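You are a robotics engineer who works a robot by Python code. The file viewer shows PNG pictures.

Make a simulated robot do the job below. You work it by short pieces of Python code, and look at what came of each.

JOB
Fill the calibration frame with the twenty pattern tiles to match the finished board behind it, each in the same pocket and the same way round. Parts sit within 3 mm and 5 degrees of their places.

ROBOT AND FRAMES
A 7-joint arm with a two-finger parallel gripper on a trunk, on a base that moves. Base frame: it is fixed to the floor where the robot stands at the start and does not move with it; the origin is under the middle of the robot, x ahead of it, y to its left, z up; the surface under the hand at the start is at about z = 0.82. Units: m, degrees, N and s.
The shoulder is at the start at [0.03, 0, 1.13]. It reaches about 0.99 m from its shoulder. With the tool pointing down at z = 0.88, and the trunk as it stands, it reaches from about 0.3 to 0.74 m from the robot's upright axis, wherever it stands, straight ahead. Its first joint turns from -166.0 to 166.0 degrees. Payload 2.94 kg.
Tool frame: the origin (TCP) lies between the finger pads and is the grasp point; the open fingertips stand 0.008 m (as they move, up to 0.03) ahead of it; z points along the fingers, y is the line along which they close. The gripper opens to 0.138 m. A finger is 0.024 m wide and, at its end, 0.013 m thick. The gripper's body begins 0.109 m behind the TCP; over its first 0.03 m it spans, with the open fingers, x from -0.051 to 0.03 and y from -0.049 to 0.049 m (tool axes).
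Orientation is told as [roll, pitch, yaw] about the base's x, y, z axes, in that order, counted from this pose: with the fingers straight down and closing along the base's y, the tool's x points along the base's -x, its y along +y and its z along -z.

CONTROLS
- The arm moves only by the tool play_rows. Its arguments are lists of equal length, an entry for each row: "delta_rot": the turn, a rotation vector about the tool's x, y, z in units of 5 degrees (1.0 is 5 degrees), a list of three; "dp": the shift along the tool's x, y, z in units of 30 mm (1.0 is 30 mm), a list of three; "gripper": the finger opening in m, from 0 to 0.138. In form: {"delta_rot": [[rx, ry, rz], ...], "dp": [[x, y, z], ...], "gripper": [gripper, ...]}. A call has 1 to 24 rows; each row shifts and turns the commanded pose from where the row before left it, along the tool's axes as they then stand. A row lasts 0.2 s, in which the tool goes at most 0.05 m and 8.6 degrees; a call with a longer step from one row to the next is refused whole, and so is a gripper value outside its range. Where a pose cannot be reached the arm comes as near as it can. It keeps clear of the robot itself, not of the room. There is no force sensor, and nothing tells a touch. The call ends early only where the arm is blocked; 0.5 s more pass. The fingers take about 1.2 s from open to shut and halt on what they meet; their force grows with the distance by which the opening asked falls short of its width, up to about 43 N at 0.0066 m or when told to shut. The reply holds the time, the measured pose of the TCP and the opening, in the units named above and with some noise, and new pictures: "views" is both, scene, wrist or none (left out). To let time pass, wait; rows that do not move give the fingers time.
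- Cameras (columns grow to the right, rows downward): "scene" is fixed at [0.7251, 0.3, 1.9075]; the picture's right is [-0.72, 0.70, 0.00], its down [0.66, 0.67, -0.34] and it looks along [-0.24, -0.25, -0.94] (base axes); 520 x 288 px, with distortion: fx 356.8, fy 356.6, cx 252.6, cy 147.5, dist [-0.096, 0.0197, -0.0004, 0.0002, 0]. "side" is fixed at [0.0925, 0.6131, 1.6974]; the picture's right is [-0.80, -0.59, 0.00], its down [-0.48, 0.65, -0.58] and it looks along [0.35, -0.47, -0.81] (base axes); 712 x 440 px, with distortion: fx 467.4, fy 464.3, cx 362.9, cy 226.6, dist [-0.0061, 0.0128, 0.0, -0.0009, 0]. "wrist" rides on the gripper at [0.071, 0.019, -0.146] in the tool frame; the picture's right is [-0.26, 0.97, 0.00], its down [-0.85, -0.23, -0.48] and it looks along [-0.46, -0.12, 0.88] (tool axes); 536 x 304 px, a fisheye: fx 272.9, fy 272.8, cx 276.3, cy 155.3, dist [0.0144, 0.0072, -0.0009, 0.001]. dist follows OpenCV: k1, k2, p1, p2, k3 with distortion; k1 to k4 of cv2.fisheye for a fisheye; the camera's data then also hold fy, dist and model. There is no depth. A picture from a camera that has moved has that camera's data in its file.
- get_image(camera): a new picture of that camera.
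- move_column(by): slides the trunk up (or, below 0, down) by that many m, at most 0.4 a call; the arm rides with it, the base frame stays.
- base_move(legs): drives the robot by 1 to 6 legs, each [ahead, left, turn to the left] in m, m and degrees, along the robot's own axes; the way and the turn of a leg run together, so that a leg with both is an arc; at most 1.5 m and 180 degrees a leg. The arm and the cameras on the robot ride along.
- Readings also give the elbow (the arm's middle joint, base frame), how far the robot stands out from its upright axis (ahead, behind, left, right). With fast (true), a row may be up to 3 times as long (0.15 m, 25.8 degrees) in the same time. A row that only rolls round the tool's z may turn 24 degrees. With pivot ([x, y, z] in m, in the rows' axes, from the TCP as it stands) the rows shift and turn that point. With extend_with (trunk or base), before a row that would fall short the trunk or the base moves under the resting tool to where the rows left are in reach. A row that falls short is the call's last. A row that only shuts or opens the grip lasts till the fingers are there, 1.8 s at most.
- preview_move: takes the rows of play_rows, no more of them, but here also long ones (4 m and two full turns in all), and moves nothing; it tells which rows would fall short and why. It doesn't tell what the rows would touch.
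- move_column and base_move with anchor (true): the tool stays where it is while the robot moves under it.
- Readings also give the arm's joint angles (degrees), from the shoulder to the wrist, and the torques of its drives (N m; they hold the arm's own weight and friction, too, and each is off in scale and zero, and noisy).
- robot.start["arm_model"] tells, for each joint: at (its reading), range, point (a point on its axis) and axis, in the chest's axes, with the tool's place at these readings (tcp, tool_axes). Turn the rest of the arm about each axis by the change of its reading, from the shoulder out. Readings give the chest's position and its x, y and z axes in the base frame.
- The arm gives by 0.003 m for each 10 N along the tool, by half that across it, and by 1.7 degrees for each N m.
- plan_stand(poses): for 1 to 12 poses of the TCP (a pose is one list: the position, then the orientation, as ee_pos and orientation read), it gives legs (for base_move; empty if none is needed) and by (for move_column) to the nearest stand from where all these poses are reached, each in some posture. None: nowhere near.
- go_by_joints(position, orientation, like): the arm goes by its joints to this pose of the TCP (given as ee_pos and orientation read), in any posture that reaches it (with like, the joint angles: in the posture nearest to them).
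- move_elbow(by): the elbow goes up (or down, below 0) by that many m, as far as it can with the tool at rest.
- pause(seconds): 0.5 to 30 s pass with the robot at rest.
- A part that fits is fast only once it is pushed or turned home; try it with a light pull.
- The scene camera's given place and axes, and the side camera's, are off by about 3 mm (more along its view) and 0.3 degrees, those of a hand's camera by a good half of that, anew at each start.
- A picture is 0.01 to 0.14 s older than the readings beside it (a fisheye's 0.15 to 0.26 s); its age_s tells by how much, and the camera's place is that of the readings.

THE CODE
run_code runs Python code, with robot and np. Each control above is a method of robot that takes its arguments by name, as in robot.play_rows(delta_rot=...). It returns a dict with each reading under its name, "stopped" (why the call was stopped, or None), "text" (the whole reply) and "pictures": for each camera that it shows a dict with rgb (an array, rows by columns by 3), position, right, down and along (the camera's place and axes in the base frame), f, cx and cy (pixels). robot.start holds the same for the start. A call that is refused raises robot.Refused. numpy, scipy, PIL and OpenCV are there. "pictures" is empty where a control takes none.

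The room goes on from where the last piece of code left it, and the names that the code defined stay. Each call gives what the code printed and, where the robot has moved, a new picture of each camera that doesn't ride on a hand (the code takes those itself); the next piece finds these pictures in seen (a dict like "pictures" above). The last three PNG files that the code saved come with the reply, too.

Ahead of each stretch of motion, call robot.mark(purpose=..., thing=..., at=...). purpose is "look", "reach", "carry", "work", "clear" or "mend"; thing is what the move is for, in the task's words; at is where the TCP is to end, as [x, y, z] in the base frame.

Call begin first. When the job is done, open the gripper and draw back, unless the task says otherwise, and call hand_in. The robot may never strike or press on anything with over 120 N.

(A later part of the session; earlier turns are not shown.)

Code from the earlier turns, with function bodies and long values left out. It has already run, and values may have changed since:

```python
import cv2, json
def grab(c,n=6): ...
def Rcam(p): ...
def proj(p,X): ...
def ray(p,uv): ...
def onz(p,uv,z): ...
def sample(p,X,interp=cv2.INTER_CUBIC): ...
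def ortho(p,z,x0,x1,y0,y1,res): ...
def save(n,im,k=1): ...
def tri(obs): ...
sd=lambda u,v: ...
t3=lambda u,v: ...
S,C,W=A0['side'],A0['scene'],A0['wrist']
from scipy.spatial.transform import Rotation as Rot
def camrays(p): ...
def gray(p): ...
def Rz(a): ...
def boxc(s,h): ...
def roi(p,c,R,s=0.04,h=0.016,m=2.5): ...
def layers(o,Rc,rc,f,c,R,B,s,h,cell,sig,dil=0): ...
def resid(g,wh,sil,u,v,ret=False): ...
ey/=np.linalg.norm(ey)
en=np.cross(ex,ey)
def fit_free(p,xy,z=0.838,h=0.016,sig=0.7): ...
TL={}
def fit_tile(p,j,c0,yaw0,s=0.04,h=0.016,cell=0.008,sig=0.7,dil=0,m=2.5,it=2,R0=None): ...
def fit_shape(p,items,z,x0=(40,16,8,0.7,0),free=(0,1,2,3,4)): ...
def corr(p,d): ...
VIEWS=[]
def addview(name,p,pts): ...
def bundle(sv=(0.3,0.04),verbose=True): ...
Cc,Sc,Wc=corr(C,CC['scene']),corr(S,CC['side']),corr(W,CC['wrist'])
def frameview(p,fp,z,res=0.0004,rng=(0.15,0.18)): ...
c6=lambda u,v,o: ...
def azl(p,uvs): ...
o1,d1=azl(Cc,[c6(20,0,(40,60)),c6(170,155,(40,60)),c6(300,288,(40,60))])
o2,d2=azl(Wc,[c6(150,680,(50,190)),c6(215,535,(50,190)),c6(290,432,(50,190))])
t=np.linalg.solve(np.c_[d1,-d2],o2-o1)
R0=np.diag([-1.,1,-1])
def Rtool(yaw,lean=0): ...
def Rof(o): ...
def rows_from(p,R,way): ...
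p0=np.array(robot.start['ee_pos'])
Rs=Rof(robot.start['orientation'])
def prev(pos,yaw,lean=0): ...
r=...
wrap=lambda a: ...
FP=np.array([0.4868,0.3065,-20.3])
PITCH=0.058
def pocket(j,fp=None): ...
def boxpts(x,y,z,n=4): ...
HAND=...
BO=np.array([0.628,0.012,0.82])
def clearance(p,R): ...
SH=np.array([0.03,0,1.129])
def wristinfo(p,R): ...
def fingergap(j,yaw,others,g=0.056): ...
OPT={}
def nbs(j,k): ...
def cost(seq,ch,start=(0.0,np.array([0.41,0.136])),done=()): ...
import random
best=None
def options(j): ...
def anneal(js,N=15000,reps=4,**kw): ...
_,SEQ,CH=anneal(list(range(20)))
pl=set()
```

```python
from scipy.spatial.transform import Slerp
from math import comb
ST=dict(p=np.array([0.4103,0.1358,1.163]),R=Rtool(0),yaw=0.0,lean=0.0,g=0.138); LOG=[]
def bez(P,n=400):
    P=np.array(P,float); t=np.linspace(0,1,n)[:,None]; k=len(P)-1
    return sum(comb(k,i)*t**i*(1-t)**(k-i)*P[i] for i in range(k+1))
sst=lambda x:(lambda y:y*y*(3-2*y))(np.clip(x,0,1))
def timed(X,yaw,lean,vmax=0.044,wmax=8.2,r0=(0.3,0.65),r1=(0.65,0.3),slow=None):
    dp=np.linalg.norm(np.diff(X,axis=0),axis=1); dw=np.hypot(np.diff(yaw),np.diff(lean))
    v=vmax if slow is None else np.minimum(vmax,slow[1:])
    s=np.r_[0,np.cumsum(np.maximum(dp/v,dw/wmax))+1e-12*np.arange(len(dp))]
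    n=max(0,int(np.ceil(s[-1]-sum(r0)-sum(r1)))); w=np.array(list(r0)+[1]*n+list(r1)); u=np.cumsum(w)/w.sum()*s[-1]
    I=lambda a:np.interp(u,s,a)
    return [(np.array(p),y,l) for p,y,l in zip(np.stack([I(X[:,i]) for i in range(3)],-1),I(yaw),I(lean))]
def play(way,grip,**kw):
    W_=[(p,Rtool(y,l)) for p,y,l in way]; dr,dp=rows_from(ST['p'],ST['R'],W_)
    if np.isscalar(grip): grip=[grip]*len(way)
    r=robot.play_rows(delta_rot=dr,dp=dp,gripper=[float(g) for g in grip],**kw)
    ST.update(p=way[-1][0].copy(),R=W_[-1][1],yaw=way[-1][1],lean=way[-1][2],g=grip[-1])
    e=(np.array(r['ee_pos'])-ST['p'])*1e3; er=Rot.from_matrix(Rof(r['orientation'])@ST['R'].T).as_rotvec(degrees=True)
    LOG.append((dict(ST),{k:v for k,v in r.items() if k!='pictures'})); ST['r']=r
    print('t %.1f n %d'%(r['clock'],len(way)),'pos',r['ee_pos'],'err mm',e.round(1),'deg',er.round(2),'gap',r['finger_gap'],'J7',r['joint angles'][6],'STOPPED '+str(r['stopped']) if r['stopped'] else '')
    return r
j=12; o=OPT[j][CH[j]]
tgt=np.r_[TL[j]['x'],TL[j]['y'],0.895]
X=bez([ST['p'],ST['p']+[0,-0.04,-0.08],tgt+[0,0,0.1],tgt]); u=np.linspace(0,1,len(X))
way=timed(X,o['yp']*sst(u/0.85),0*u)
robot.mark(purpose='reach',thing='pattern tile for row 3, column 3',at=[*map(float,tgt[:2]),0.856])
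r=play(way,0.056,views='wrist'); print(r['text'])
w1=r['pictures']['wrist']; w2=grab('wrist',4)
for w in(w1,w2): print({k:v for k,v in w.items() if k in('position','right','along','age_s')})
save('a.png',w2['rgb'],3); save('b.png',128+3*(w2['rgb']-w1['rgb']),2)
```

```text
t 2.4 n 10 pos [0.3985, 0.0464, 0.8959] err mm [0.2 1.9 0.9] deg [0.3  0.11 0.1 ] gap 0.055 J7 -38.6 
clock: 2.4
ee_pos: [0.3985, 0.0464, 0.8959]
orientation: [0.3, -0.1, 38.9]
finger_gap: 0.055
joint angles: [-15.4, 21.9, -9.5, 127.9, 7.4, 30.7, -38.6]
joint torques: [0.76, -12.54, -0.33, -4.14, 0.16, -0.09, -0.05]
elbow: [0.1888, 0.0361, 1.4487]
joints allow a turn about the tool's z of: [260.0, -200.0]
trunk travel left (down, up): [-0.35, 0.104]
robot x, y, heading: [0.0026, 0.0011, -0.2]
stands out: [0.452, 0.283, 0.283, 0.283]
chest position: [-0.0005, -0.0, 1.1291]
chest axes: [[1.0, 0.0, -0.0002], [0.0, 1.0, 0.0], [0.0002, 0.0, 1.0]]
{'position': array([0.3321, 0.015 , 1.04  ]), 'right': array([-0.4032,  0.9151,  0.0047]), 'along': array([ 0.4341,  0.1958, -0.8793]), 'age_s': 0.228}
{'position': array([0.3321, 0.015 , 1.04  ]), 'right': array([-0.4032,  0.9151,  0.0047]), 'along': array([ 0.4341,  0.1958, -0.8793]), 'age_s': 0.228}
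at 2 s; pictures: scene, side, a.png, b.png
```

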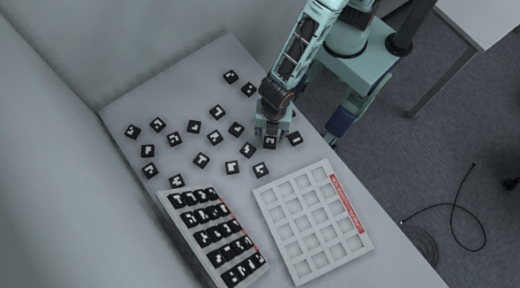

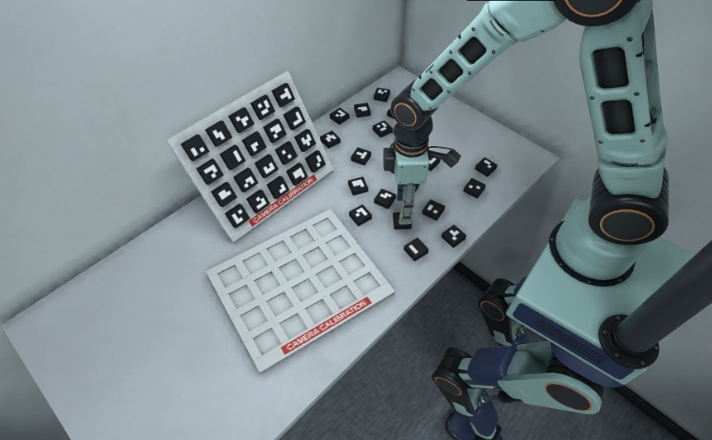

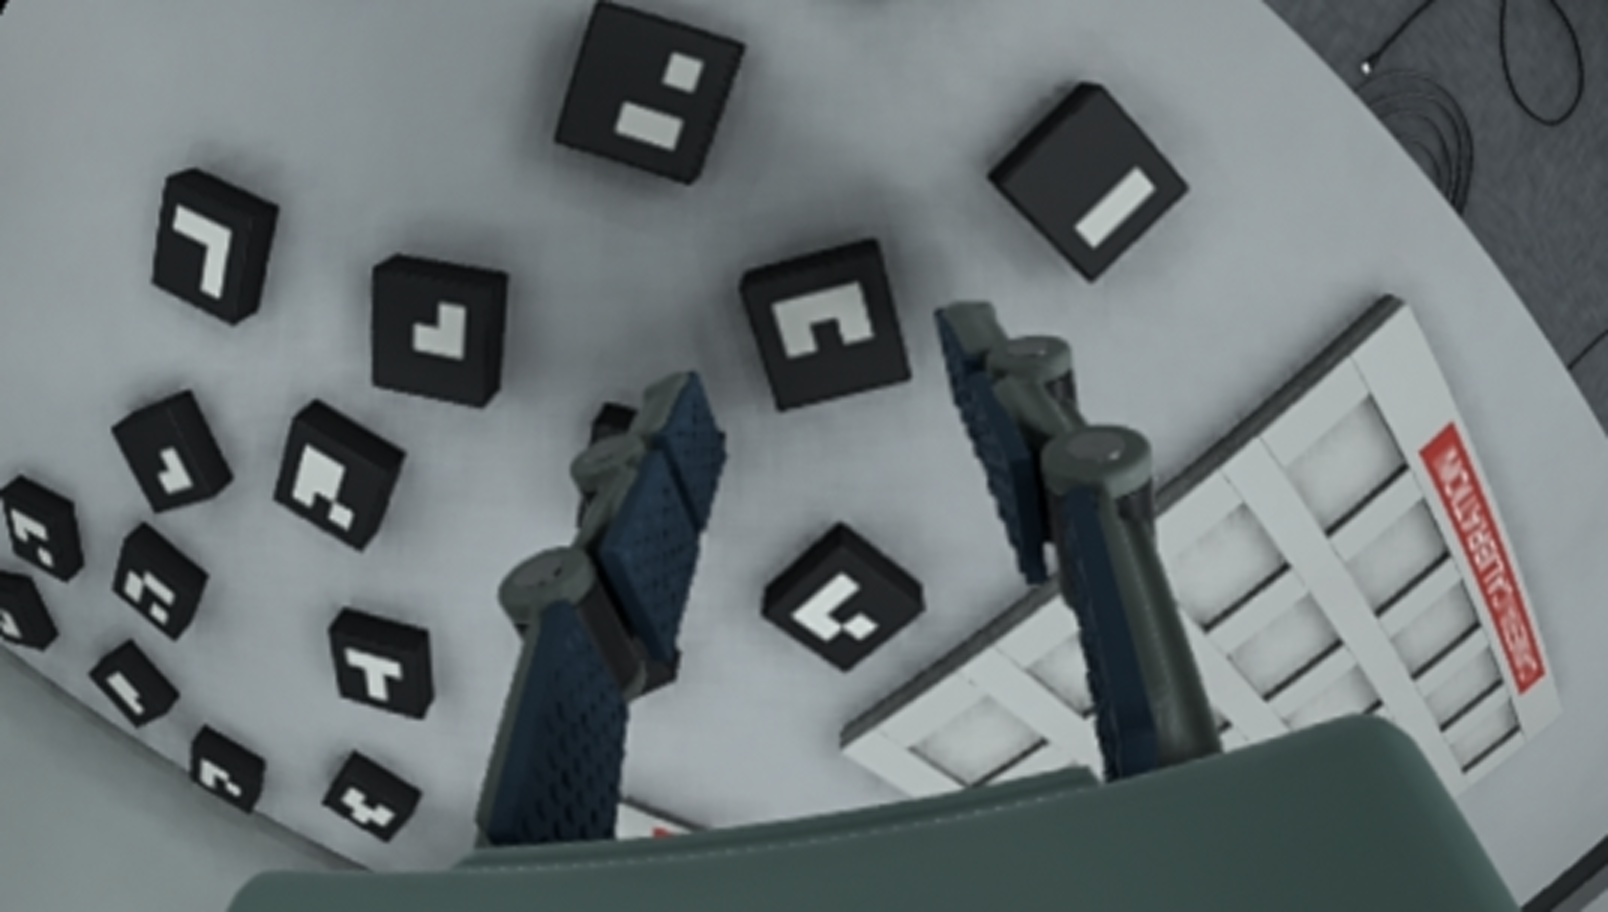

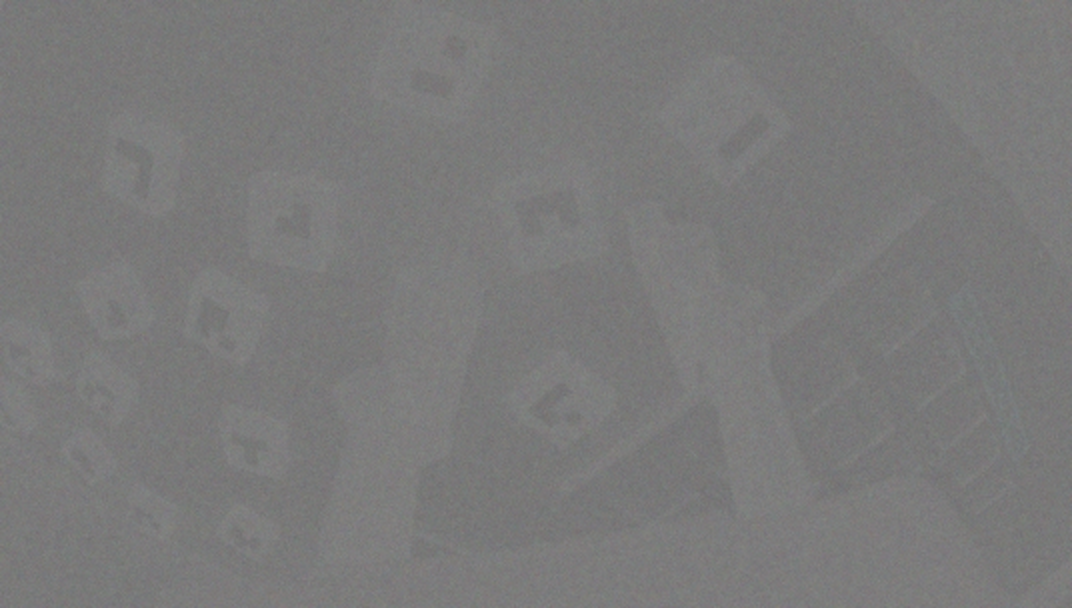

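```python
W1=w2
v1=[0,6,12,9,7,17,8,3,4,16,14,10]
sh,e,q1=fit_shape(W1,[(j,np.array([TL[j]['x'],TL[j]['y']]),TL[j]['yaw']) for j in v1],0.834,x0=(40,15,8,0.65,0),free=(0,1,2,3)); print(sh,e)
addview('wrist',W1,{('t',j):np.r_[q[:2]/1e3,0.834] for j,q in q1.items()})
S1=grab('side',8); C1=grab('scene',8)
vs=[5,10,11,14,4,18,16,6,2,0,13,19]
sh,e,qs=fit_shape(S1,[(j,np.array([TL[j]['x'],TL[j]['y']]),TL[j]['yaw']) for j in vs],0.834,x0=(39,15,8.2,0.55,0),free=(0,1,2,3)); print(sh,e)
addview('side',S1,{('t',j):np.r_[q[:2]/1e3,0.834] for j,q in qs.items()})
CC,ZZ,PV,XY=bundle(); print(PV.round(2))
for j in v1: print(j,(XY[('t',j)]*1e3).round(1),q1[j].round(1),round(TL[j]['yaw'],1))
W1c=corr(W1,CC['wrist']+PV[-1])
sh,e,q1=fit_shape(W1c,[(j,XY[('t',j)],TL[j]['yaw']) for j in v1[:7]],ZZ[0],x0=(40,15,8,0.65,0),free=(0,1,2,3)); print(sh,e)
save('a.png',W1['rgb'][85:215,175:395]*1.6,7)
save('b.png',np.hstack([cv2.resize(S1['rgb'][130:240,370:470],None,fx=9,fy=9,interpolation=cv2.INTER_CUBIC),cv2.resize(C1['rgb'][65:175,235:315],None,fx=9,fy=9,interpolation=cv2.INTER_CUBIC)])*1.3)
```

```text
[37.7579091  14.91283937  7.82896566  0.61830998  0.        ] 9.118918728930785
[38.88240742 15.64637941  8.2508193   0.50739174  0.        ] 7.557736368449683
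scene [ -2.56   1.81 -10.43   0.28  -0.19  -0.16]
side [ -1.11   8.75 -11.65   0.08  -0.07  -0.1 ]
wrist [ 0.76 -2.31 -2.04  0.02 -0.17  0.21]
wrist sd [0.94 1.44 2.21 0.06 0.09 0.12] z [823.1 836.  836. ] [ 2.57 20.   20.  ] px [0.03, 0.01, 0.04, 0.04, 0.02]
[[ 0.08 -0.06  0.33 -0.01 -0.04  0.  ]
 [-0.06  0.01 -0.36  0.02  0.03  0.01]]
0 [354.7 -26.1] [356.2 -23.4 -87.4] -86.8
6 [327.6  94.2] [331.1  90.4 161.3] 161.8
12 [397.9  45.3] [397.4  43.8  38.3] 38.8
9 [ 446.9 -157.3] [ 442.8 -147.9  -94.3] -94.0
7 [445.4 -66. ] [441.8 -61.5  10.8] 10.6
17 [ 539.  -172.9] [ 529.8 -163.  -144.7] -142.8
8 [514.9 -93.8] [507.3 -88.1 -99.5] -99.2
3 [ 615.3 -185.4] [ 601.9 -175.   -19.4] -19.6
4 [600.6 -66.5] [588.4 -62.7 -80.1] -79.9
16 [486.4  90.6] [481.1  86.1  70.8] 71.1
14 [705.1 -67.9] [686.8 -64.5 160.7] 162.5
10 [ 706.4 -215.4] [ 687.5 -203.7  138.7] 139.4
[40.06094625 15.73171179  8.28207848  0.61223667  0.        ] 8.552642067518008
at 2 s; pictures: a.png, b.png
```

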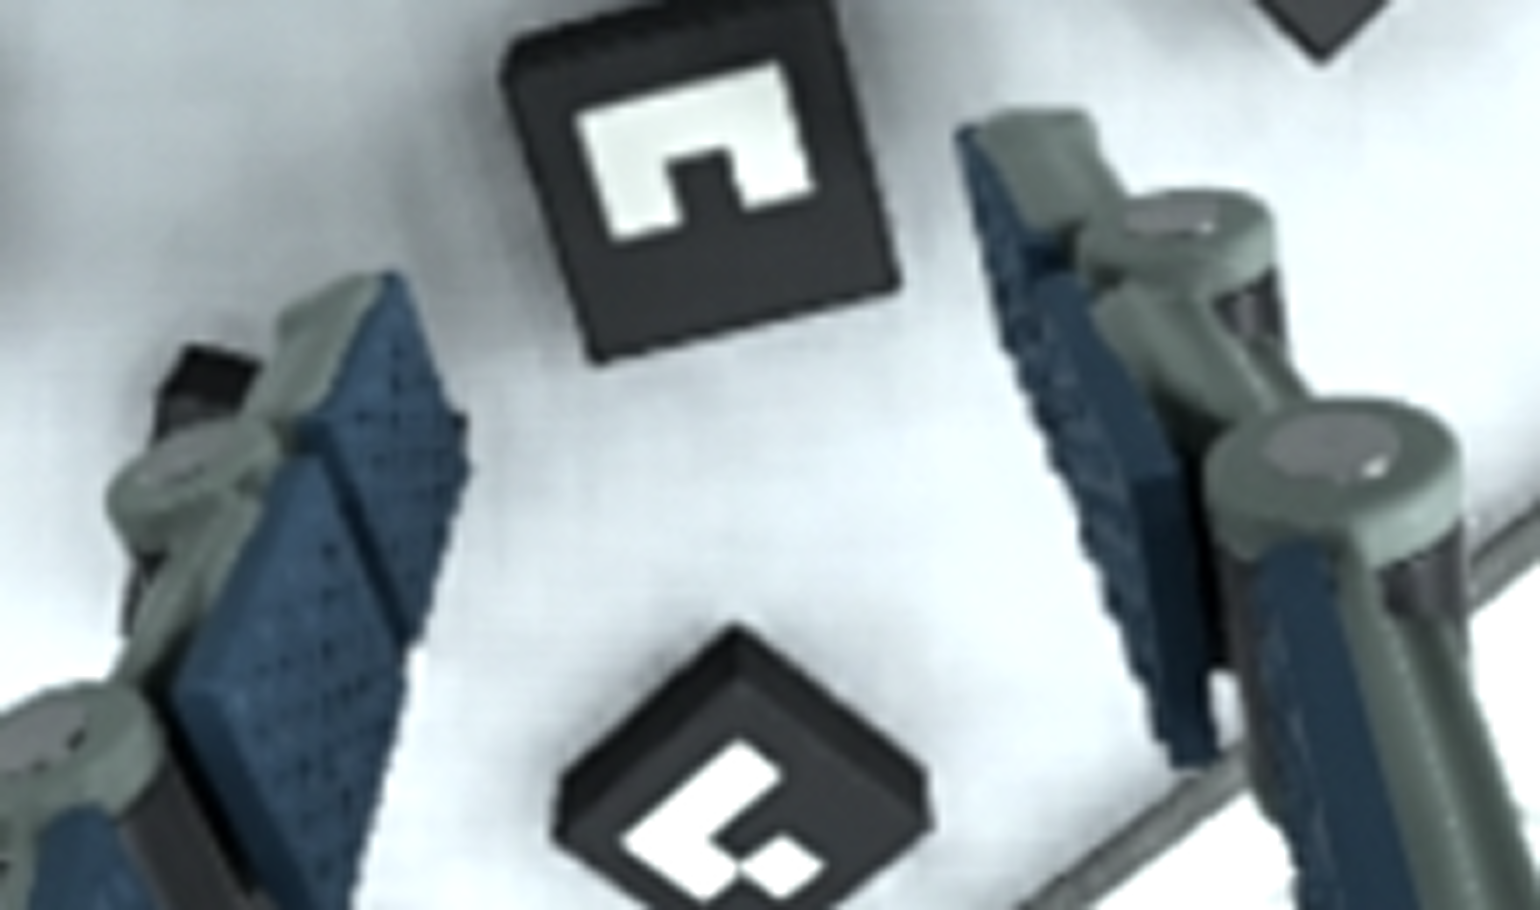

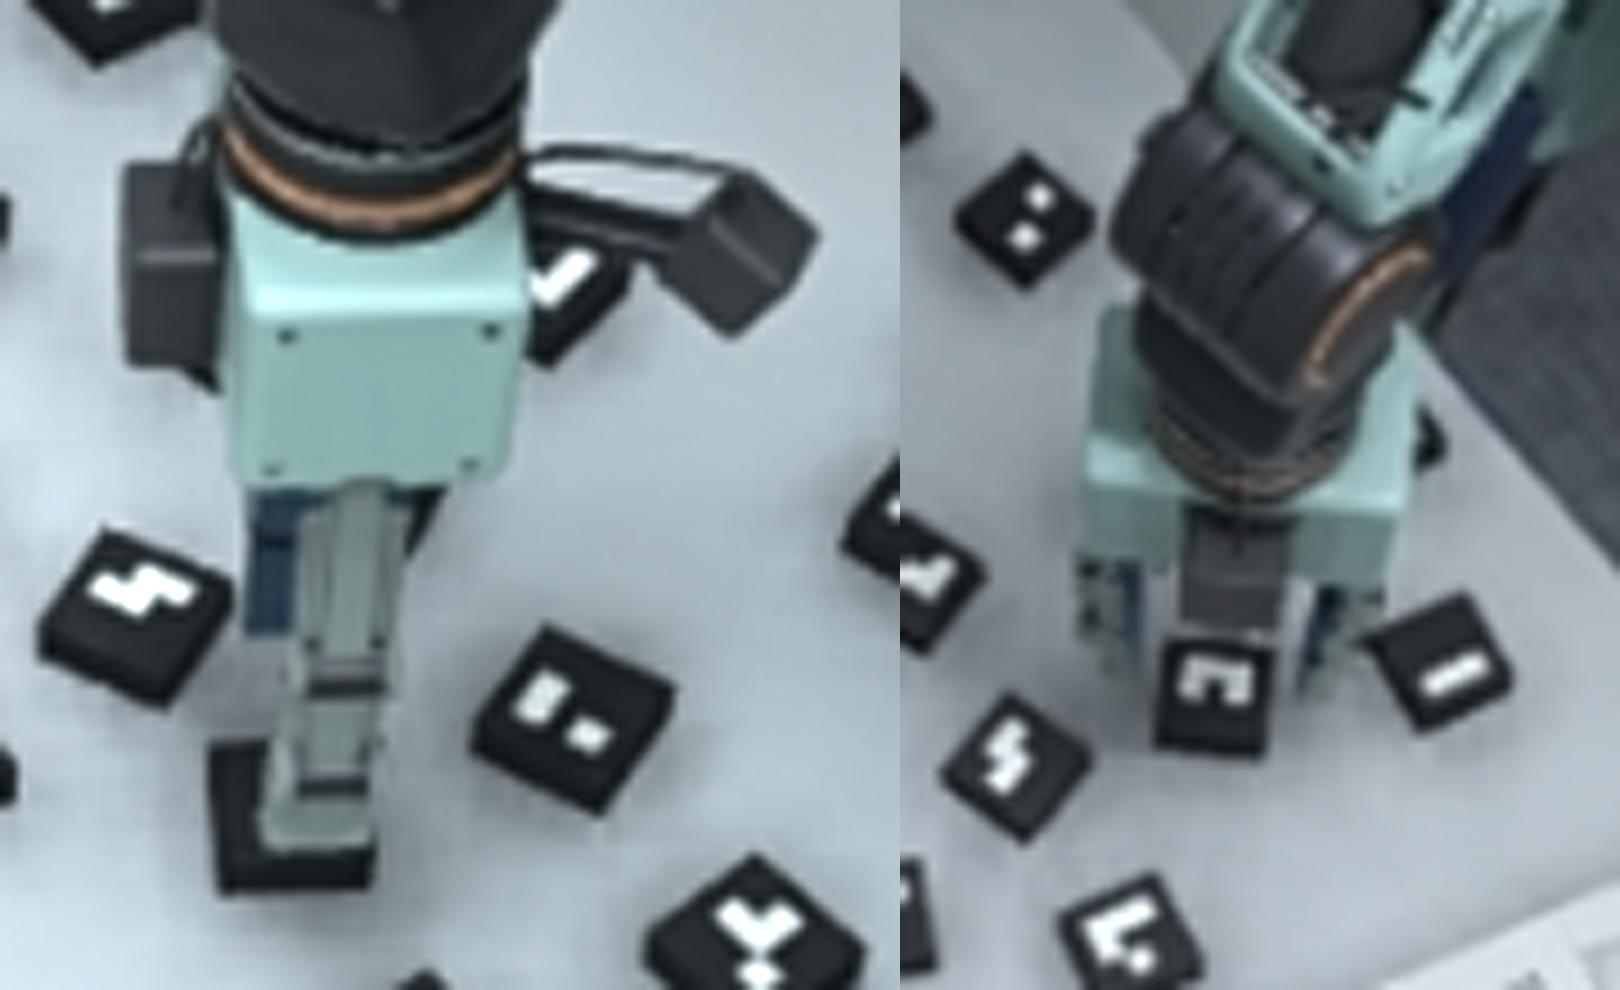

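```python
r=robot.get_image(camera='wrist'); print(r['text'],r['taken']); w3=r['pictures']['wrist']; print({k:v for k,v in w3.items() if k in('position','right','along','age_s')})
print(np.abs(w3['rgb']-W1['rgb']).mean(), np.abs(w3['rgb']-W1['rgb']).max())
r=robot.pause(seconds=0.5); print(r['text'])
w4=grab('wrist',4); print({k:v for k,v in w4.items() if k in('position','right','along','age_s')})
print(np.abs(w4['rgb']-W1['rgb']).mean(), np.abs(w4['rgb']-W1['rgb']).max())
save('a.png',np.vstack([128+(w3['rgb']-W1['rgb']),128+(w4['rgb']-W1['rgb'])]),2)
```

```text
taken 
{'position': array([0.3321, 0.015 , 1.04  ]), 'right': array([-0.4032,  0.9151,  0.0047]), 'along': array([ 0.4341,  0.1958, -0.8793]), 'age_s': 0.228}
6.738445 14.0
clock: 2.9
ee_pos: [0.3982, 0.0456, 0.8961]
orientation: [0.1, -0.2, 38.8]
finger_gap: 0.0556
joint angles: [-15.5, 21.8, -9.6, 127.9, 7.3, 30.7, -38.6]
joint torques: [0.85, -12.66, -0.6, -4.4, 0.12, 0.04, -0.02]
elbow: [0.1885, 0.037, 1.4543]
trunk travel left (down, up): [-0.35, 0.104]
robot x, y, heading: [0.0026, 0.0011, -0.2]
stands out: [0.452, 0.283, 0.283, 0.283]
chest position: [-0.0007, -0.0, 1.1291]
chest axes: [[1.0, 0.0, 0.0], [0.0, 1.0, 0.0], [0.0, 0.0, 1.0]]
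{'position': array([0.331 , 0.0161, 1.0406]), 'right': array([-0.4001,  0.9165,  0.0013]), 'along': array([ 0.4364,  0.1918, -0.8791]), 'age_s': 0.237}
15.019903 188.75
at 3 s; pictures: scene, side, a.png
```

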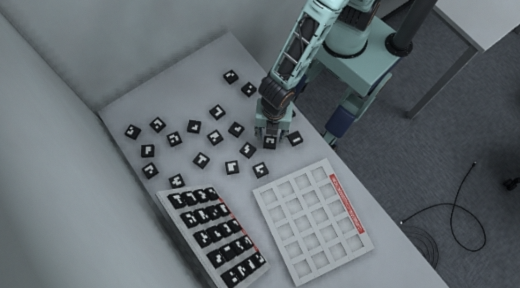

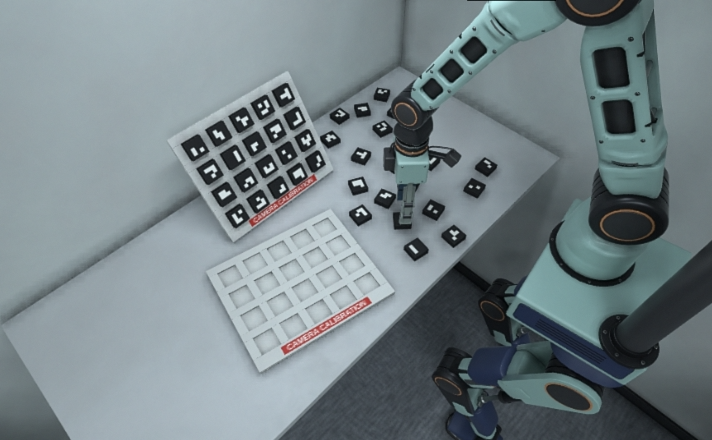

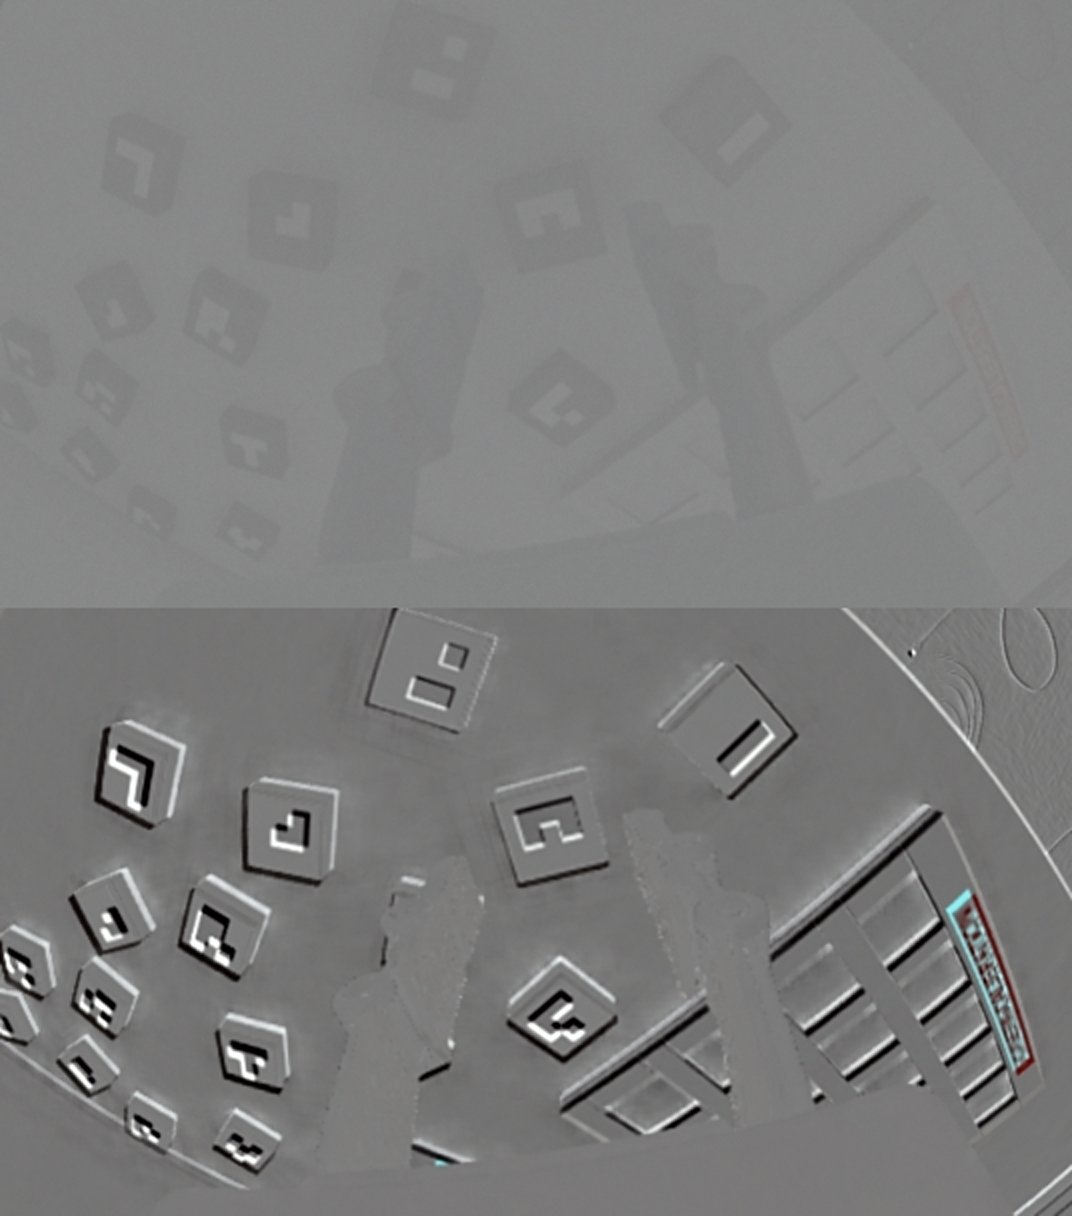

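```python
W1=w4; del VIEWS[3]
sh,e,q1=fit_shape(W1,[(j,np.array([TL[j]['x'],TL[j]['y']]),TL[j]['yaw']) for j in v1],0.834,x0=(40,15,8,0.65,0),free=(0,1,2,3)); print(sh,e)
addview('wrist',W1,{('t',j):np.r_[q[:2]/1e3,0.834] for j,q in q1.items()})
CC,ZZ,PV,XY=bundle(sv=(0.5,0.1)); print(PV.round(2))
for j in v1: print(j,(XY[('t',j)]*1e3).round(1),q1[j].round(1),round(TL[j]['yaw'],1))
W1c=corr(W1,CC['wrist']+PV[-1])
sh,e,q1=fit_shape(W1c,[(j,XY[('t',j)],TL[j]['yaw']) for j in v1[:7]],ZZ[0],x0=(40,15,8,0.65,0),free=(0,1,2,3)); print(sh,e)
Sc,Cc,Wc=corr(S1,CC['side']),corr(C1,CC['scene']),corr(W,CC['wrist']+PV[0])
# fingertips in the tool frame
Rt=Rof(r['orientation']); pt=np.array(r['ee_pos'])
CAMP=Rt.T@(W1['position']-pt); CAMR=Rcam(W1)@Rt; print(CAMP,CAMR)
Wt=dict(W1); Wt['position']=CAMP; Wt['right'],Wt['down'],Wt['along']=CAMR; Wt=corr(Wt,CC['wrist'])
c7=lambda u,v:((u+.5)/7-.5+175,(v+.5)/7-.5+85)
for n,uv,y in [('L near',c7(399,270),-0.0278),('L far',c7(467,418),-0.0278),('R near',c7(953,130),0.0278)]:
    d=ray(Wt,uv)[0]; print(n,'on pad plane',(Wt['position']+d*(y-Wt['position'][1])/d[1]).round(4),'on x=12',(Wt['position']+d*((0.012 if 'near' in n else -0.012)-Wt['position'][0])/d[0]).round(4))
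for n,uv in [('L outer',c7(278,315)),('R outer',c7(1088,110))]:
    d=ray(Wt,uv)[0]; print(n,(Wt['position']+d*(0.012-Wt['position'][0])/d[0]).round(4))
c9=lambda u,v:((u+.5)/9-.5+370,(v+.5)/9-.5+130)
for uv in(c9(262,848),c9(376,848)):
    d=Rt.T@ray(Sc,uv)[0]; o_=Rt.T@(Sc['position']-pt); print('side tip outer',(o_+d*(0.0408-o_[1])/d[1]).round(4))
save('a.png',W1['rgb'][85:215,175:395]*1.6,7)
```

```text
[38.87817556 15.45165553  8.07232529  0.61777959  0.        ] 8.363322546001172
scene [-1.63 -0.89  0.99  0.25 -0.18 -0.21]
side [-0.99  2.52  0.9   0.03 -0.1  -0.13]
wrist [ 0.03  0.22 -1.66  0.06 -0.16  0.19]
wrist sd [1.11 1.39 2.   0.08 0.1  0.13] z [834.33 836.   836.  ] [ 2.35 20.   20.  ] px [0.03, 0.01, 0.04, 0.02, 0.04]
[[ 0.    0.01 -0.01 -0.01  0.02  0.01]
 [ 0.    0.   -0.03  0.03 -0.07  0.04]]
0 [356.4 -24.2] [356.4 -24.3 -87.5] -86.8
6 [329.9  93.7] [330.7  93.  161.2] 161.8
12 [398.8  45.8] [398.9  45.   39.1] 38.8
9 [ 446.7 -153.1] [ 445.6 -153.   -94.5] -94.0
7 [445.3 -63.5] [444.6 -63.8  10.8] 10.6
17 [ 537.  -168.5] [ 535.3 -168.9 -144.8] -142.8
8 [513.4 -90.8] [512.2 -91.4 -99.6] -99.2
3 [ 611.9 -180.9] [ 609.9 -181.5  -19.5] -19.6
4 [597.5 -64.1] [595.7 -65.2 -80.2] -79.9
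16 [485.6  90. ] [485.2  88.3  70.8] 71.1
14 [699.9 -65.6] [697.2 -67.3 160.6] 162.5
10 [ 701.2 -210.4] [ 698.2 -211.4  138.2] 139.4
[39.27841286 15.48652972  8.11580197  0.61153416  0.        ] 8.215901132353917
[ 0.07035149  0.01936991 -0.14471287] [[-0.26247242  0.96493865  0.00127457]
 [-0.84974469 -0.23051231 -0.47412871]
 [-0.45721131 -0.12552877  0.88045462]]
L near on pad plane [ 0.0128 -0.0278  0.0267] on x=12 [ 0.012  -0.0285  0.0292]
L far on pad plane [-0.0067 -0.0278  0.0322] on x=12 [-0.012  -0.031   0.0444]
R near on pad plane [0.011  0.0278 0.0319] on x=12 [0.012  0.0277 0.0291]
L outer [ 0.012  -0.0408  0.0256]
R outer [0.012  0.0405 0.0257]
side tip outer [-0.0137  0.0408  0.0264]
side tip outer [0.0142 0.0408 0.028 ]
at 3 s; pictures: a.png
```

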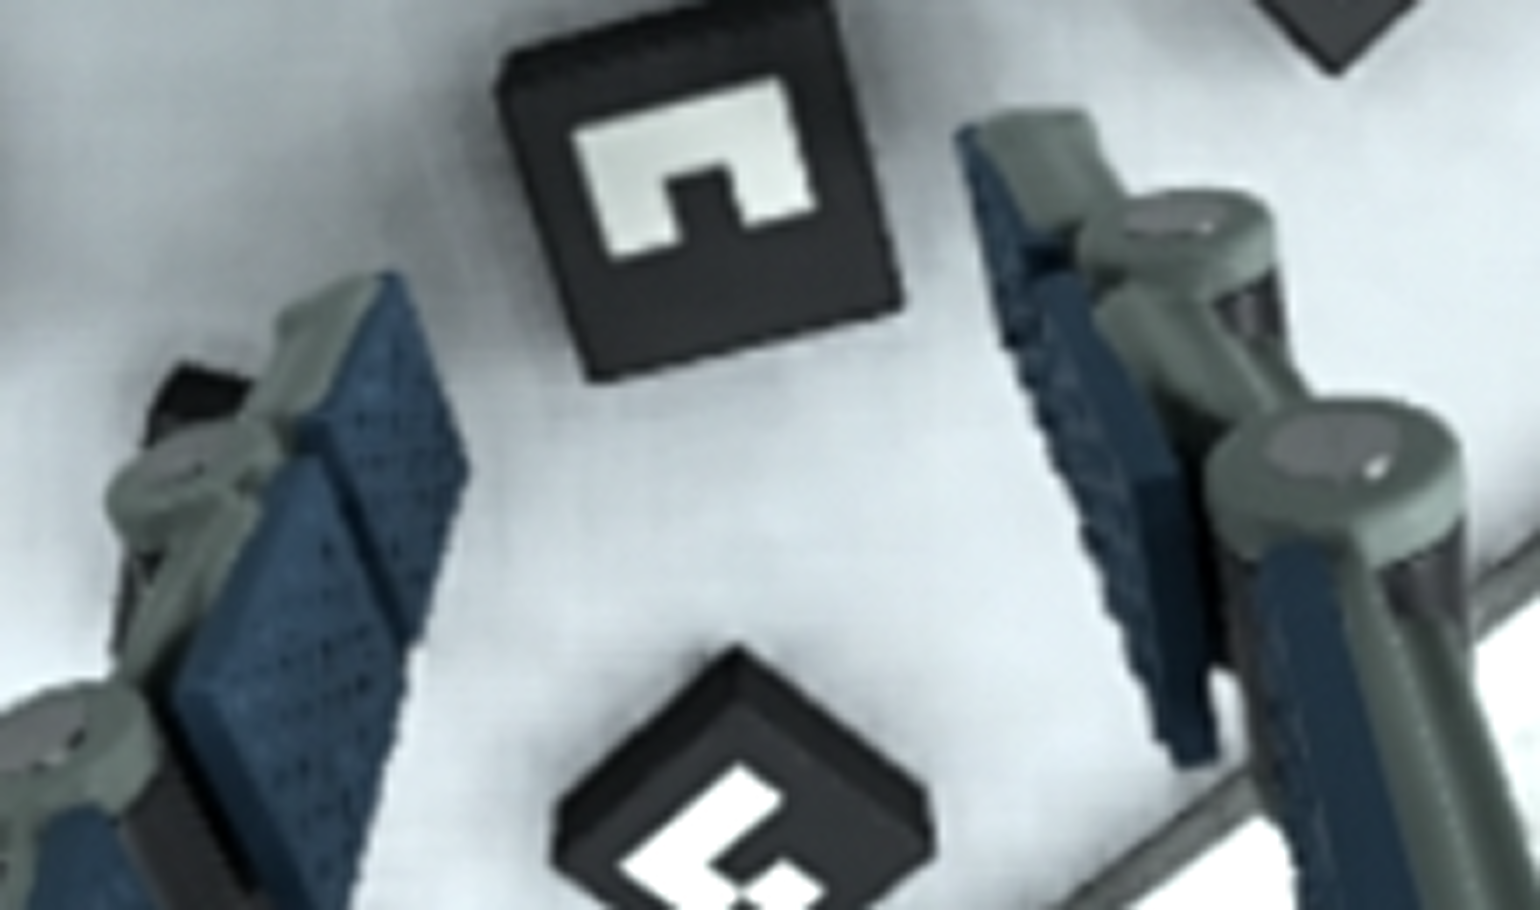

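```python
for j in range(20): TL[j]['x'],TL[j]['y']=XY[('t',j)]
for j in q1: TL[j]['yaw']=q1[j][2]
def prof(p,fp,z,j,e,t,half=0.014,n=15):
    # profile across edge e (0:+x,1:+y,2:-x,3:-y) of pocket j ; t = distance from the pocket's middle
    Rf=Rz(fp[2]+90*e); s=np.linspace(-half,half,n)
    X=np.r_[pocket(j,fp),z]+t[:,None,None]*Rf[:,0]+s[None,:,None]*Rf[:,1]
    uv=proj(p,X).astype(np.float32); return cv2.remap(gray(p),uv[...,0],uv[...,1],cv2.INTER_CUBIC),X,uv
import sys
try:
    import matplotlib; matplotlib.use('Agg'); import matplotlib.pyplot as plt; HASPLT=True
except Exception as ex_: HASPLT=False
print(HASPLT)
for z in (0.828,0.830,0.832):
    ims=[frameview(p,FP,z,0.0004,(0.15,0.18))[:,450:] for p in(Sc,Wc,W1c)]
    if z==0.830: save('a.png',np.hstack(ims)*1.3)
t=np.arange(0.010,0.055,0.0005)
for j in (19,14,18):
  for e in (1,3):
    g,X,uv=prof(W1c,FP,0.830,j,e,t,half=0.008); d=X[22,7]-W1c['position']; n=Rz(FP[2]+90*e)[:,0]
    print(j,e,'tan',round(d@n/-d[2],2),' '.join('%d'%v for v in g.mean(1)[:(90 if e==3 and j!=18 else 36)]))
```

```text
False
19 1 tan 1.09 154 153 152 151 150 148 146 144 142 141 139 138 138 137 135 131 123 110 93 75 58 46 40 40 47 60 78 100 121 140 154 162 165 166 165 164
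19 3 tan -0.89 158 157 157 156 155 154 153 153 152 151 150 149 149 149 151 155 158 161 163 164 164 164 164 163 163 163 163 163 163 163 163 163 163 163 163 164 164 164 164 164 164 164 164 164 164 165 166 167 167 164 155 137 113 89 70 60 57 59 62 65 66 63 59 54 50 46 42 39 39 46 61 76 87 93 95 97 99 101 104 107 110 113 115 118 120 122 124 126 127 129
14 1 tan 1.09 158 157 156 154 153 152 150 148 147 146 145 144 144 143 141 135 125 110 91 73 58 47 45 49 60 76 95 115 134 150 161 166 168 168 167 166
14 3 tan -0.89 161 160 160 159 158 158 157 157 156 155 154 153 152 152 153 156 159 162 165 166 166 166 166 166 166 166 166 166 166 166 166 166 166 166 166 166 166 166 166 166 166 166 166 166 166 167 168 169 169 168 161 148 129 108 88 74 68 67 68 70 71 72 71 69 66 63 59 54 50 50 53 60 67 72 74 75 76 77 78 79 79 79 80 80 80 80 79 78 78 80
18 1 tan 1.37 148 147 146 145 144 143 142 141 141 141 140 139 136 130 121 110 96 81 67 55 47 43 43 48 56 68 83 100 116 132 145 154 160 164 165 164
18 3 tan -1.17 154 154 154 153 153 152 152 152 151 151 151 151 152 153 155 157 159 161 162 162 162 162 162 162 162 162 162 162 162 162 162 162 162 162 162 162
at 3 s; pictures: a.png
```

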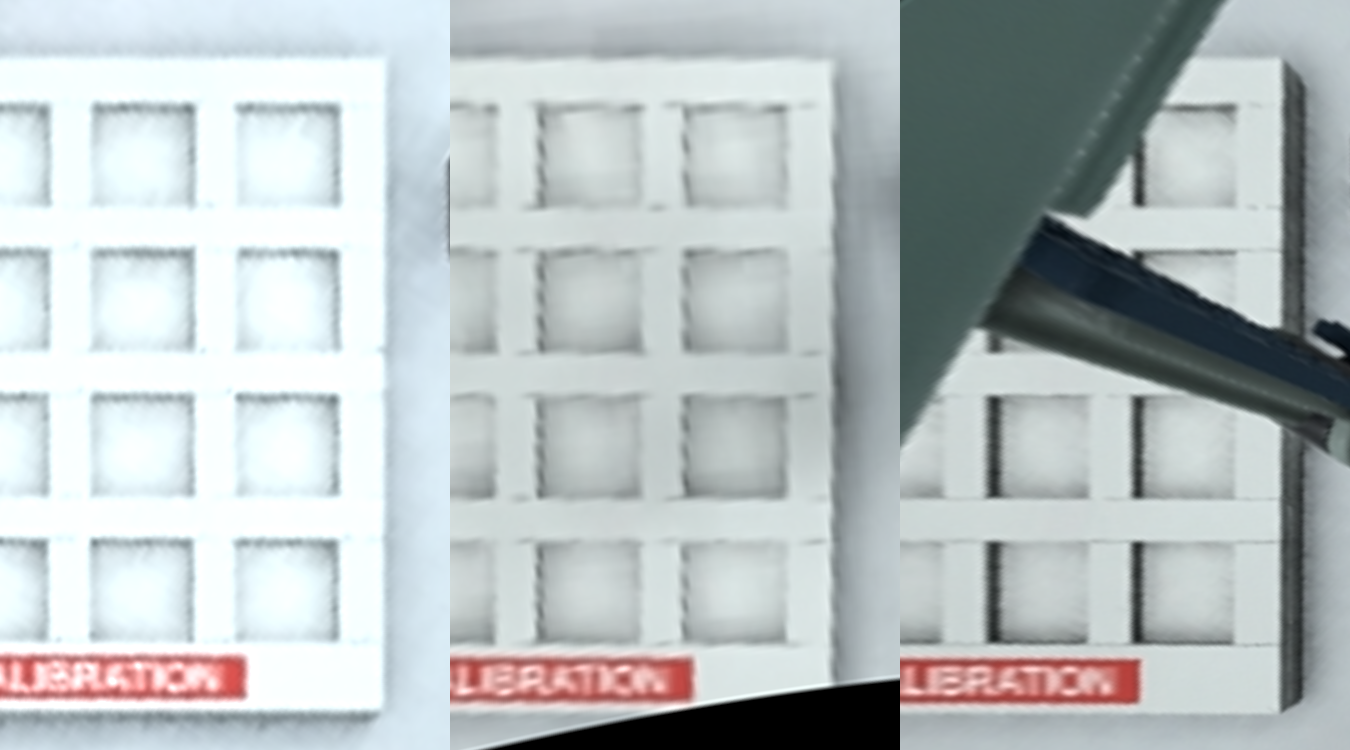

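```python
def line(p1,yaw=None,lean=None,fr=(0.4,0.75,0.93,1.0)):
    yaw=ST['yaw'] if yaw is None else yaw; lean=ST['lean'] if lean is None else lean
    return [(ST['p']+(np.array(p1)-ST['p'])*f,ST['yaw']+(yaw-ST['yaw'])*f,ST['lean']+(lean-ST['lean'])*f) for f in fr]
j=12
tgt=np.r_[TL[j]['x'],TL[j]['y']-0.0005,0.8565]
robot.mark(purpose='reach',thing='pattern tile for row 3, column 3',at=tgt.tolist())
way=line(tgt,TL[j]['yaw']); way+= [way[-1]]*3
r=play(way,[0.056,0.054,0.052,0.050,0.036,0.036,0.036],views='none')
print(r['text'])
G1=grab('wrist',3); S2=grab('side',4); print(G1['position'])
save('a.png',G1['rgb'][65:215,175:395]*1.6,6)
save('b.png',S2['rgb'][150:250,370:470]*1.3,9)
```

```text
t 4.9 n 7 pos [0.3987, 0.0452, 0.8571] err mm [-0.1 -0.1  0.6] deg [ 0.02  0.14 -0.03] gap 0.0397 J7 -39.4 
clock: 4.9
ee_pos: [0.3987, 0.0452, 0.8571]
orientation: [0.1, 0.1, 38.3]
finger_gap: 0.0397
joint angles: [-14.1, 27.7, -8.0, 128.0, 9.0, 24.9, -39.4]
joint torques: [0.7, -13.08, -0.68, -3.71, 0.14, -0.01, -0.06]
elbow: [0.2235, 0.0418, 1.4313]
joints allow a turn about the tool's z of: [260.0, -200.0]
trunk travel left (down, up): [-0.35, 0.104]
robot x, y, heading: [0.0026, 0.0011, -0.2]
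stands out: [0.453, 0.283, 0.283, 0.283]
chest position: [-0.0007, -0.0, 1.1291]
chest axes: [[1.0, 0.0, 0.0], [0.0, 1.0, 0.0], [0.0, 0.0, 1.0]]
[0.3321 0.0167 1.0025]
at 5 s; pictures: scene, side, a.png, b.png
```

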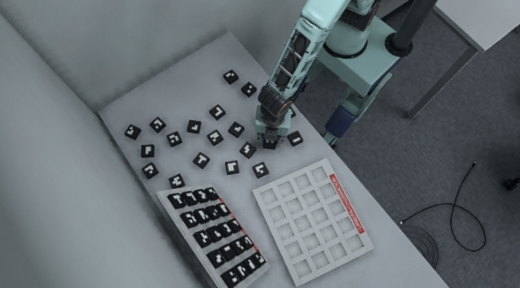

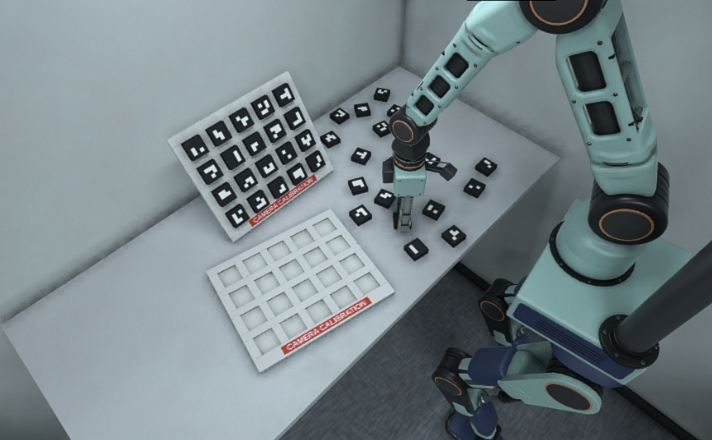

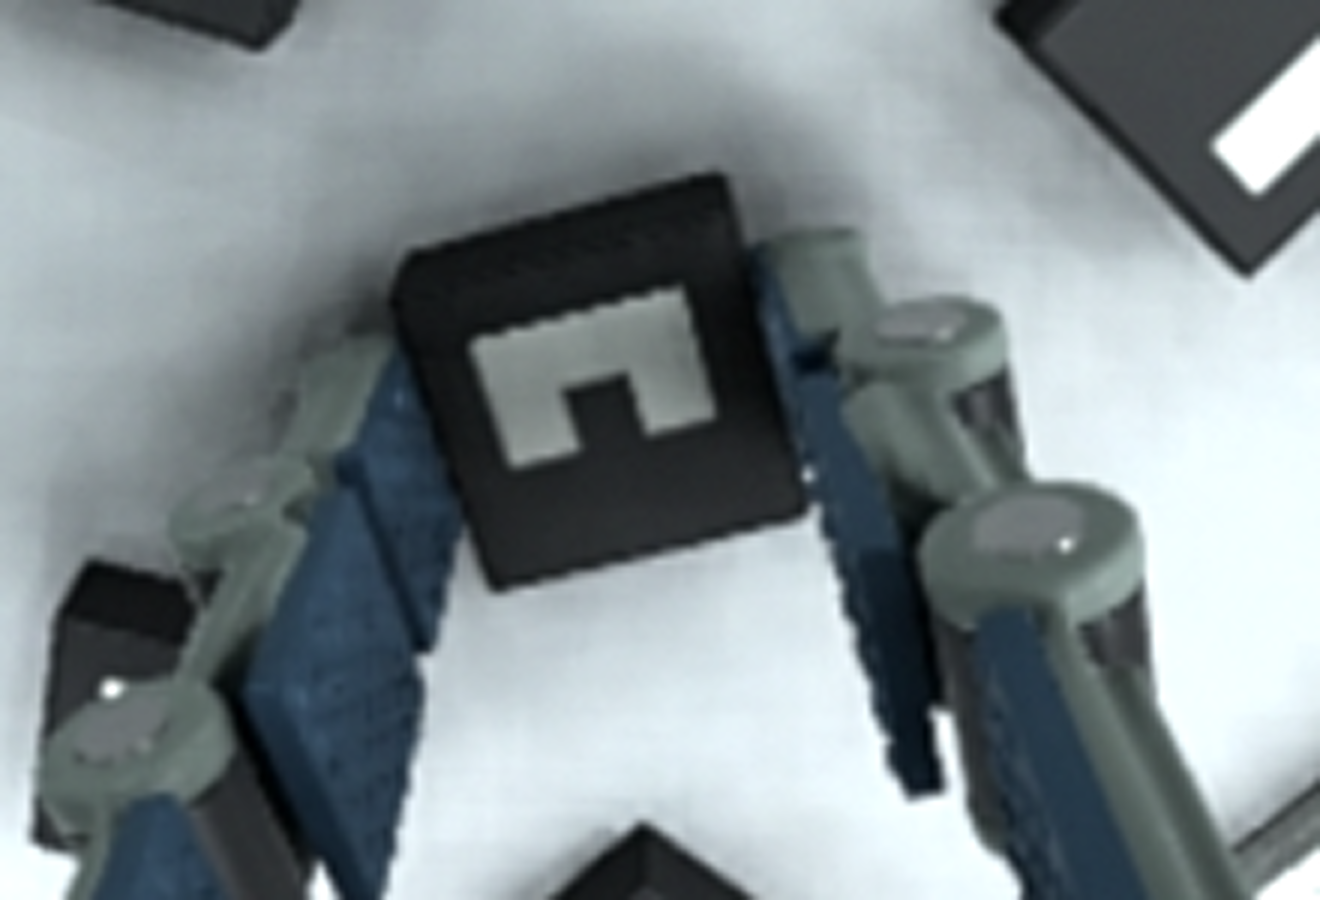

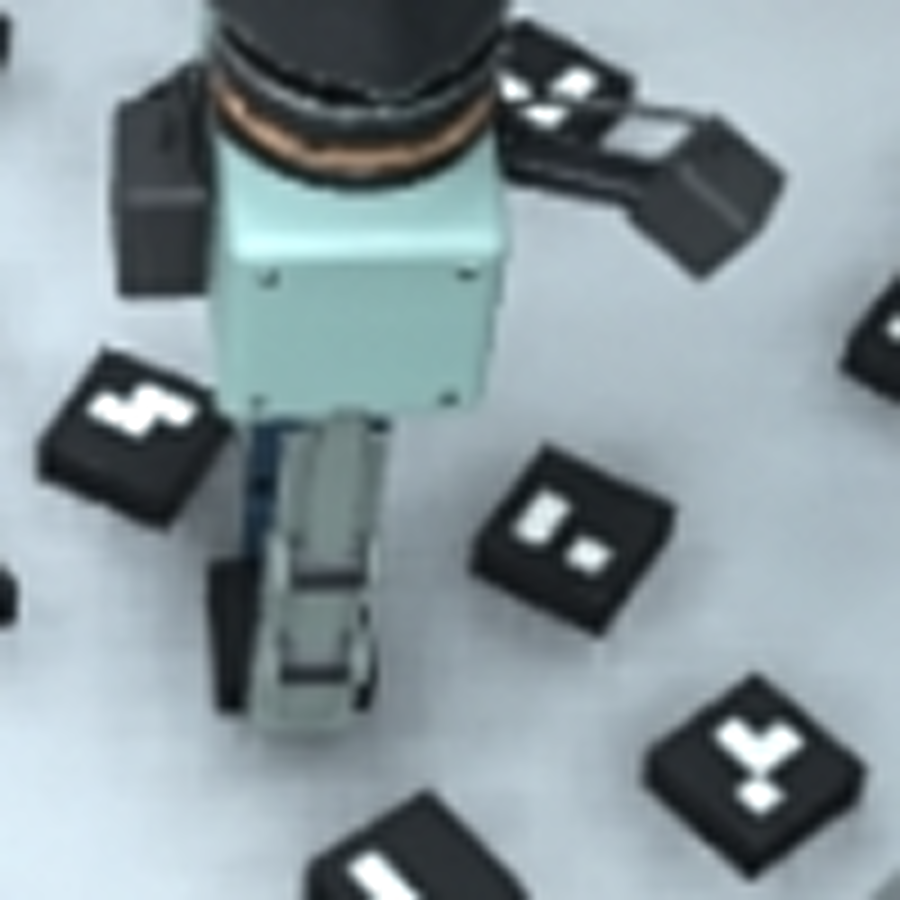

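```python
ZT=0.8345; ZF=0.8305; PLACED={}; LOOSE=set(range(20))
def arc(B,yaw,lean,H=0.905,via=None,wmax=13,vmax=0.044,r0=(0.3,0.6),r1=(0.55,0.25)):
    A=ST['p']; B=np.array(B,float); t=np.linspace(0,1,600)
    f=10*t**3-15*t**4+6*t**5
    z=H+(A[2]-H)*(1-t)**5+(B[2]-H)*t**5
    M=(A[:2]+B[:2])/2 if via is None else np.array(via)
    xy=((1-f)**2)[:,None]*A[:2]+(2*f*(1-f))[:,None]*M+(f**2)[:,None]*B[:2]
    X=np.c_[xy,z]
    return timed(X,ST['yaw']+(yaw-ST['yaw'])*f,ST['lean']+(lean-ST['lean'])*f,vmax=vmax,wmax=wmax,r0=r0,r1=r1)
def check(way,held,gap,skip=()):
    # least clearance (mm) along the rows: board, wall, other tiles ; wrist distance ; J7 estimate
    pts=[(ST['p'],ST['yaw'],ST['lean'])]+list(way); mb=mw=mt=1; wd=[];j7=[]
    F=np.vstack([boxpts((-.012,.012),(s*gap/2,s*(gap/2+.013)),(.0295,.0295),3) for s in(1,-1)]+([boxpts((-.02,.02),(-.02,.02),(.038,.038),5)] if held else []))
    ob=[(np.r_[TL[k]['x'],TL[k]['y'],ZT],TL[k]['yaw']) for k in LOOSE if k not in skip]+[(np.r_[pocket(k),ZT+0.0065],FP[2]) for k in PLACED if k not in skip]
    for a,b in zip(pts[:-1],pts[1:]):
        for s in(0.25,0.5,0.75,1):
            p=a[0]+(b[0]-a[0])*s; y=a[1]+(b[1]-a[1])*s; R=Rtool(y,a[2]+(b[2]-a[2])*s)
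            c=clearance(p,R); mb=min(mb,c[0]); mw=min(mw,c[1]); w=wristinfo(p,R); wd.append(w[0]); j7.append(w[1]-y)
            X=p+F@R.T
            for c_,yy in ob:
                q=(X-c_)@Rz(yy); e=np.c_[np.abs(q[:,:2])-0.02,q[:,2]]; mt=min(mt,np.linalg.norm(np.maximum(e,0),axis=1).min())
    return dict(n=len(way),board=round(mb*1e3),wall=round(mw*1e3),tiles=round(mt*1e3,1),wmin=round(min(wd),3),wmax=round(max(wd),3),j7=round(max(np.abs(j7))))
j=12; o=OPT[j][CH[j]]; LOOSE.discard(j)
tgt=np.r_[pocket(j),0.877]
way=arc(tgt,FP[2],0); way+=[way[-1]]*2; print(check(way,True,0.04), np.diff([w[1] for w in way]).round(1))
robot.mark(purpose='carry',thing='pattern tile for row 3, column 3',at=[*map(float,tgt[:2]),0.863])
try: r=play(way,0.036,views='none')
except robot.Refused as ex_:
    print('refused',ex_); way=arc(tgt,FP[2],0,wmax=8.2); way+=[way[-1]]*2; r=play(way,0.036,views='none')
H1=grab('wrist',4); print(H1['position'])
save('a.png',H1['rgb']*1.3,3)
```

```text
{'n': 12, 'board': 155, 'wall': 336, 'tiles': np.float64(17.5), 'wmin': np.float64(0.372), 'wmax': np.float64(0.534), 'j7': 57} [-2.8 -8.3 -8.6 -8.6 -8.6 -8.6 -8.6 -4.1 -0.3  0.   0. ]
t 7.4 n 12 pos [0.4607, 0.3167, 0.8786] err mm [1.1 0.1 1.6] deg [-0.03 -0.09  0.1 ] gap 0.0397 J7 42.1 
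[0.3999 0.3582 1.0226]
at 7 s; pictures: scene, side, a.png
```

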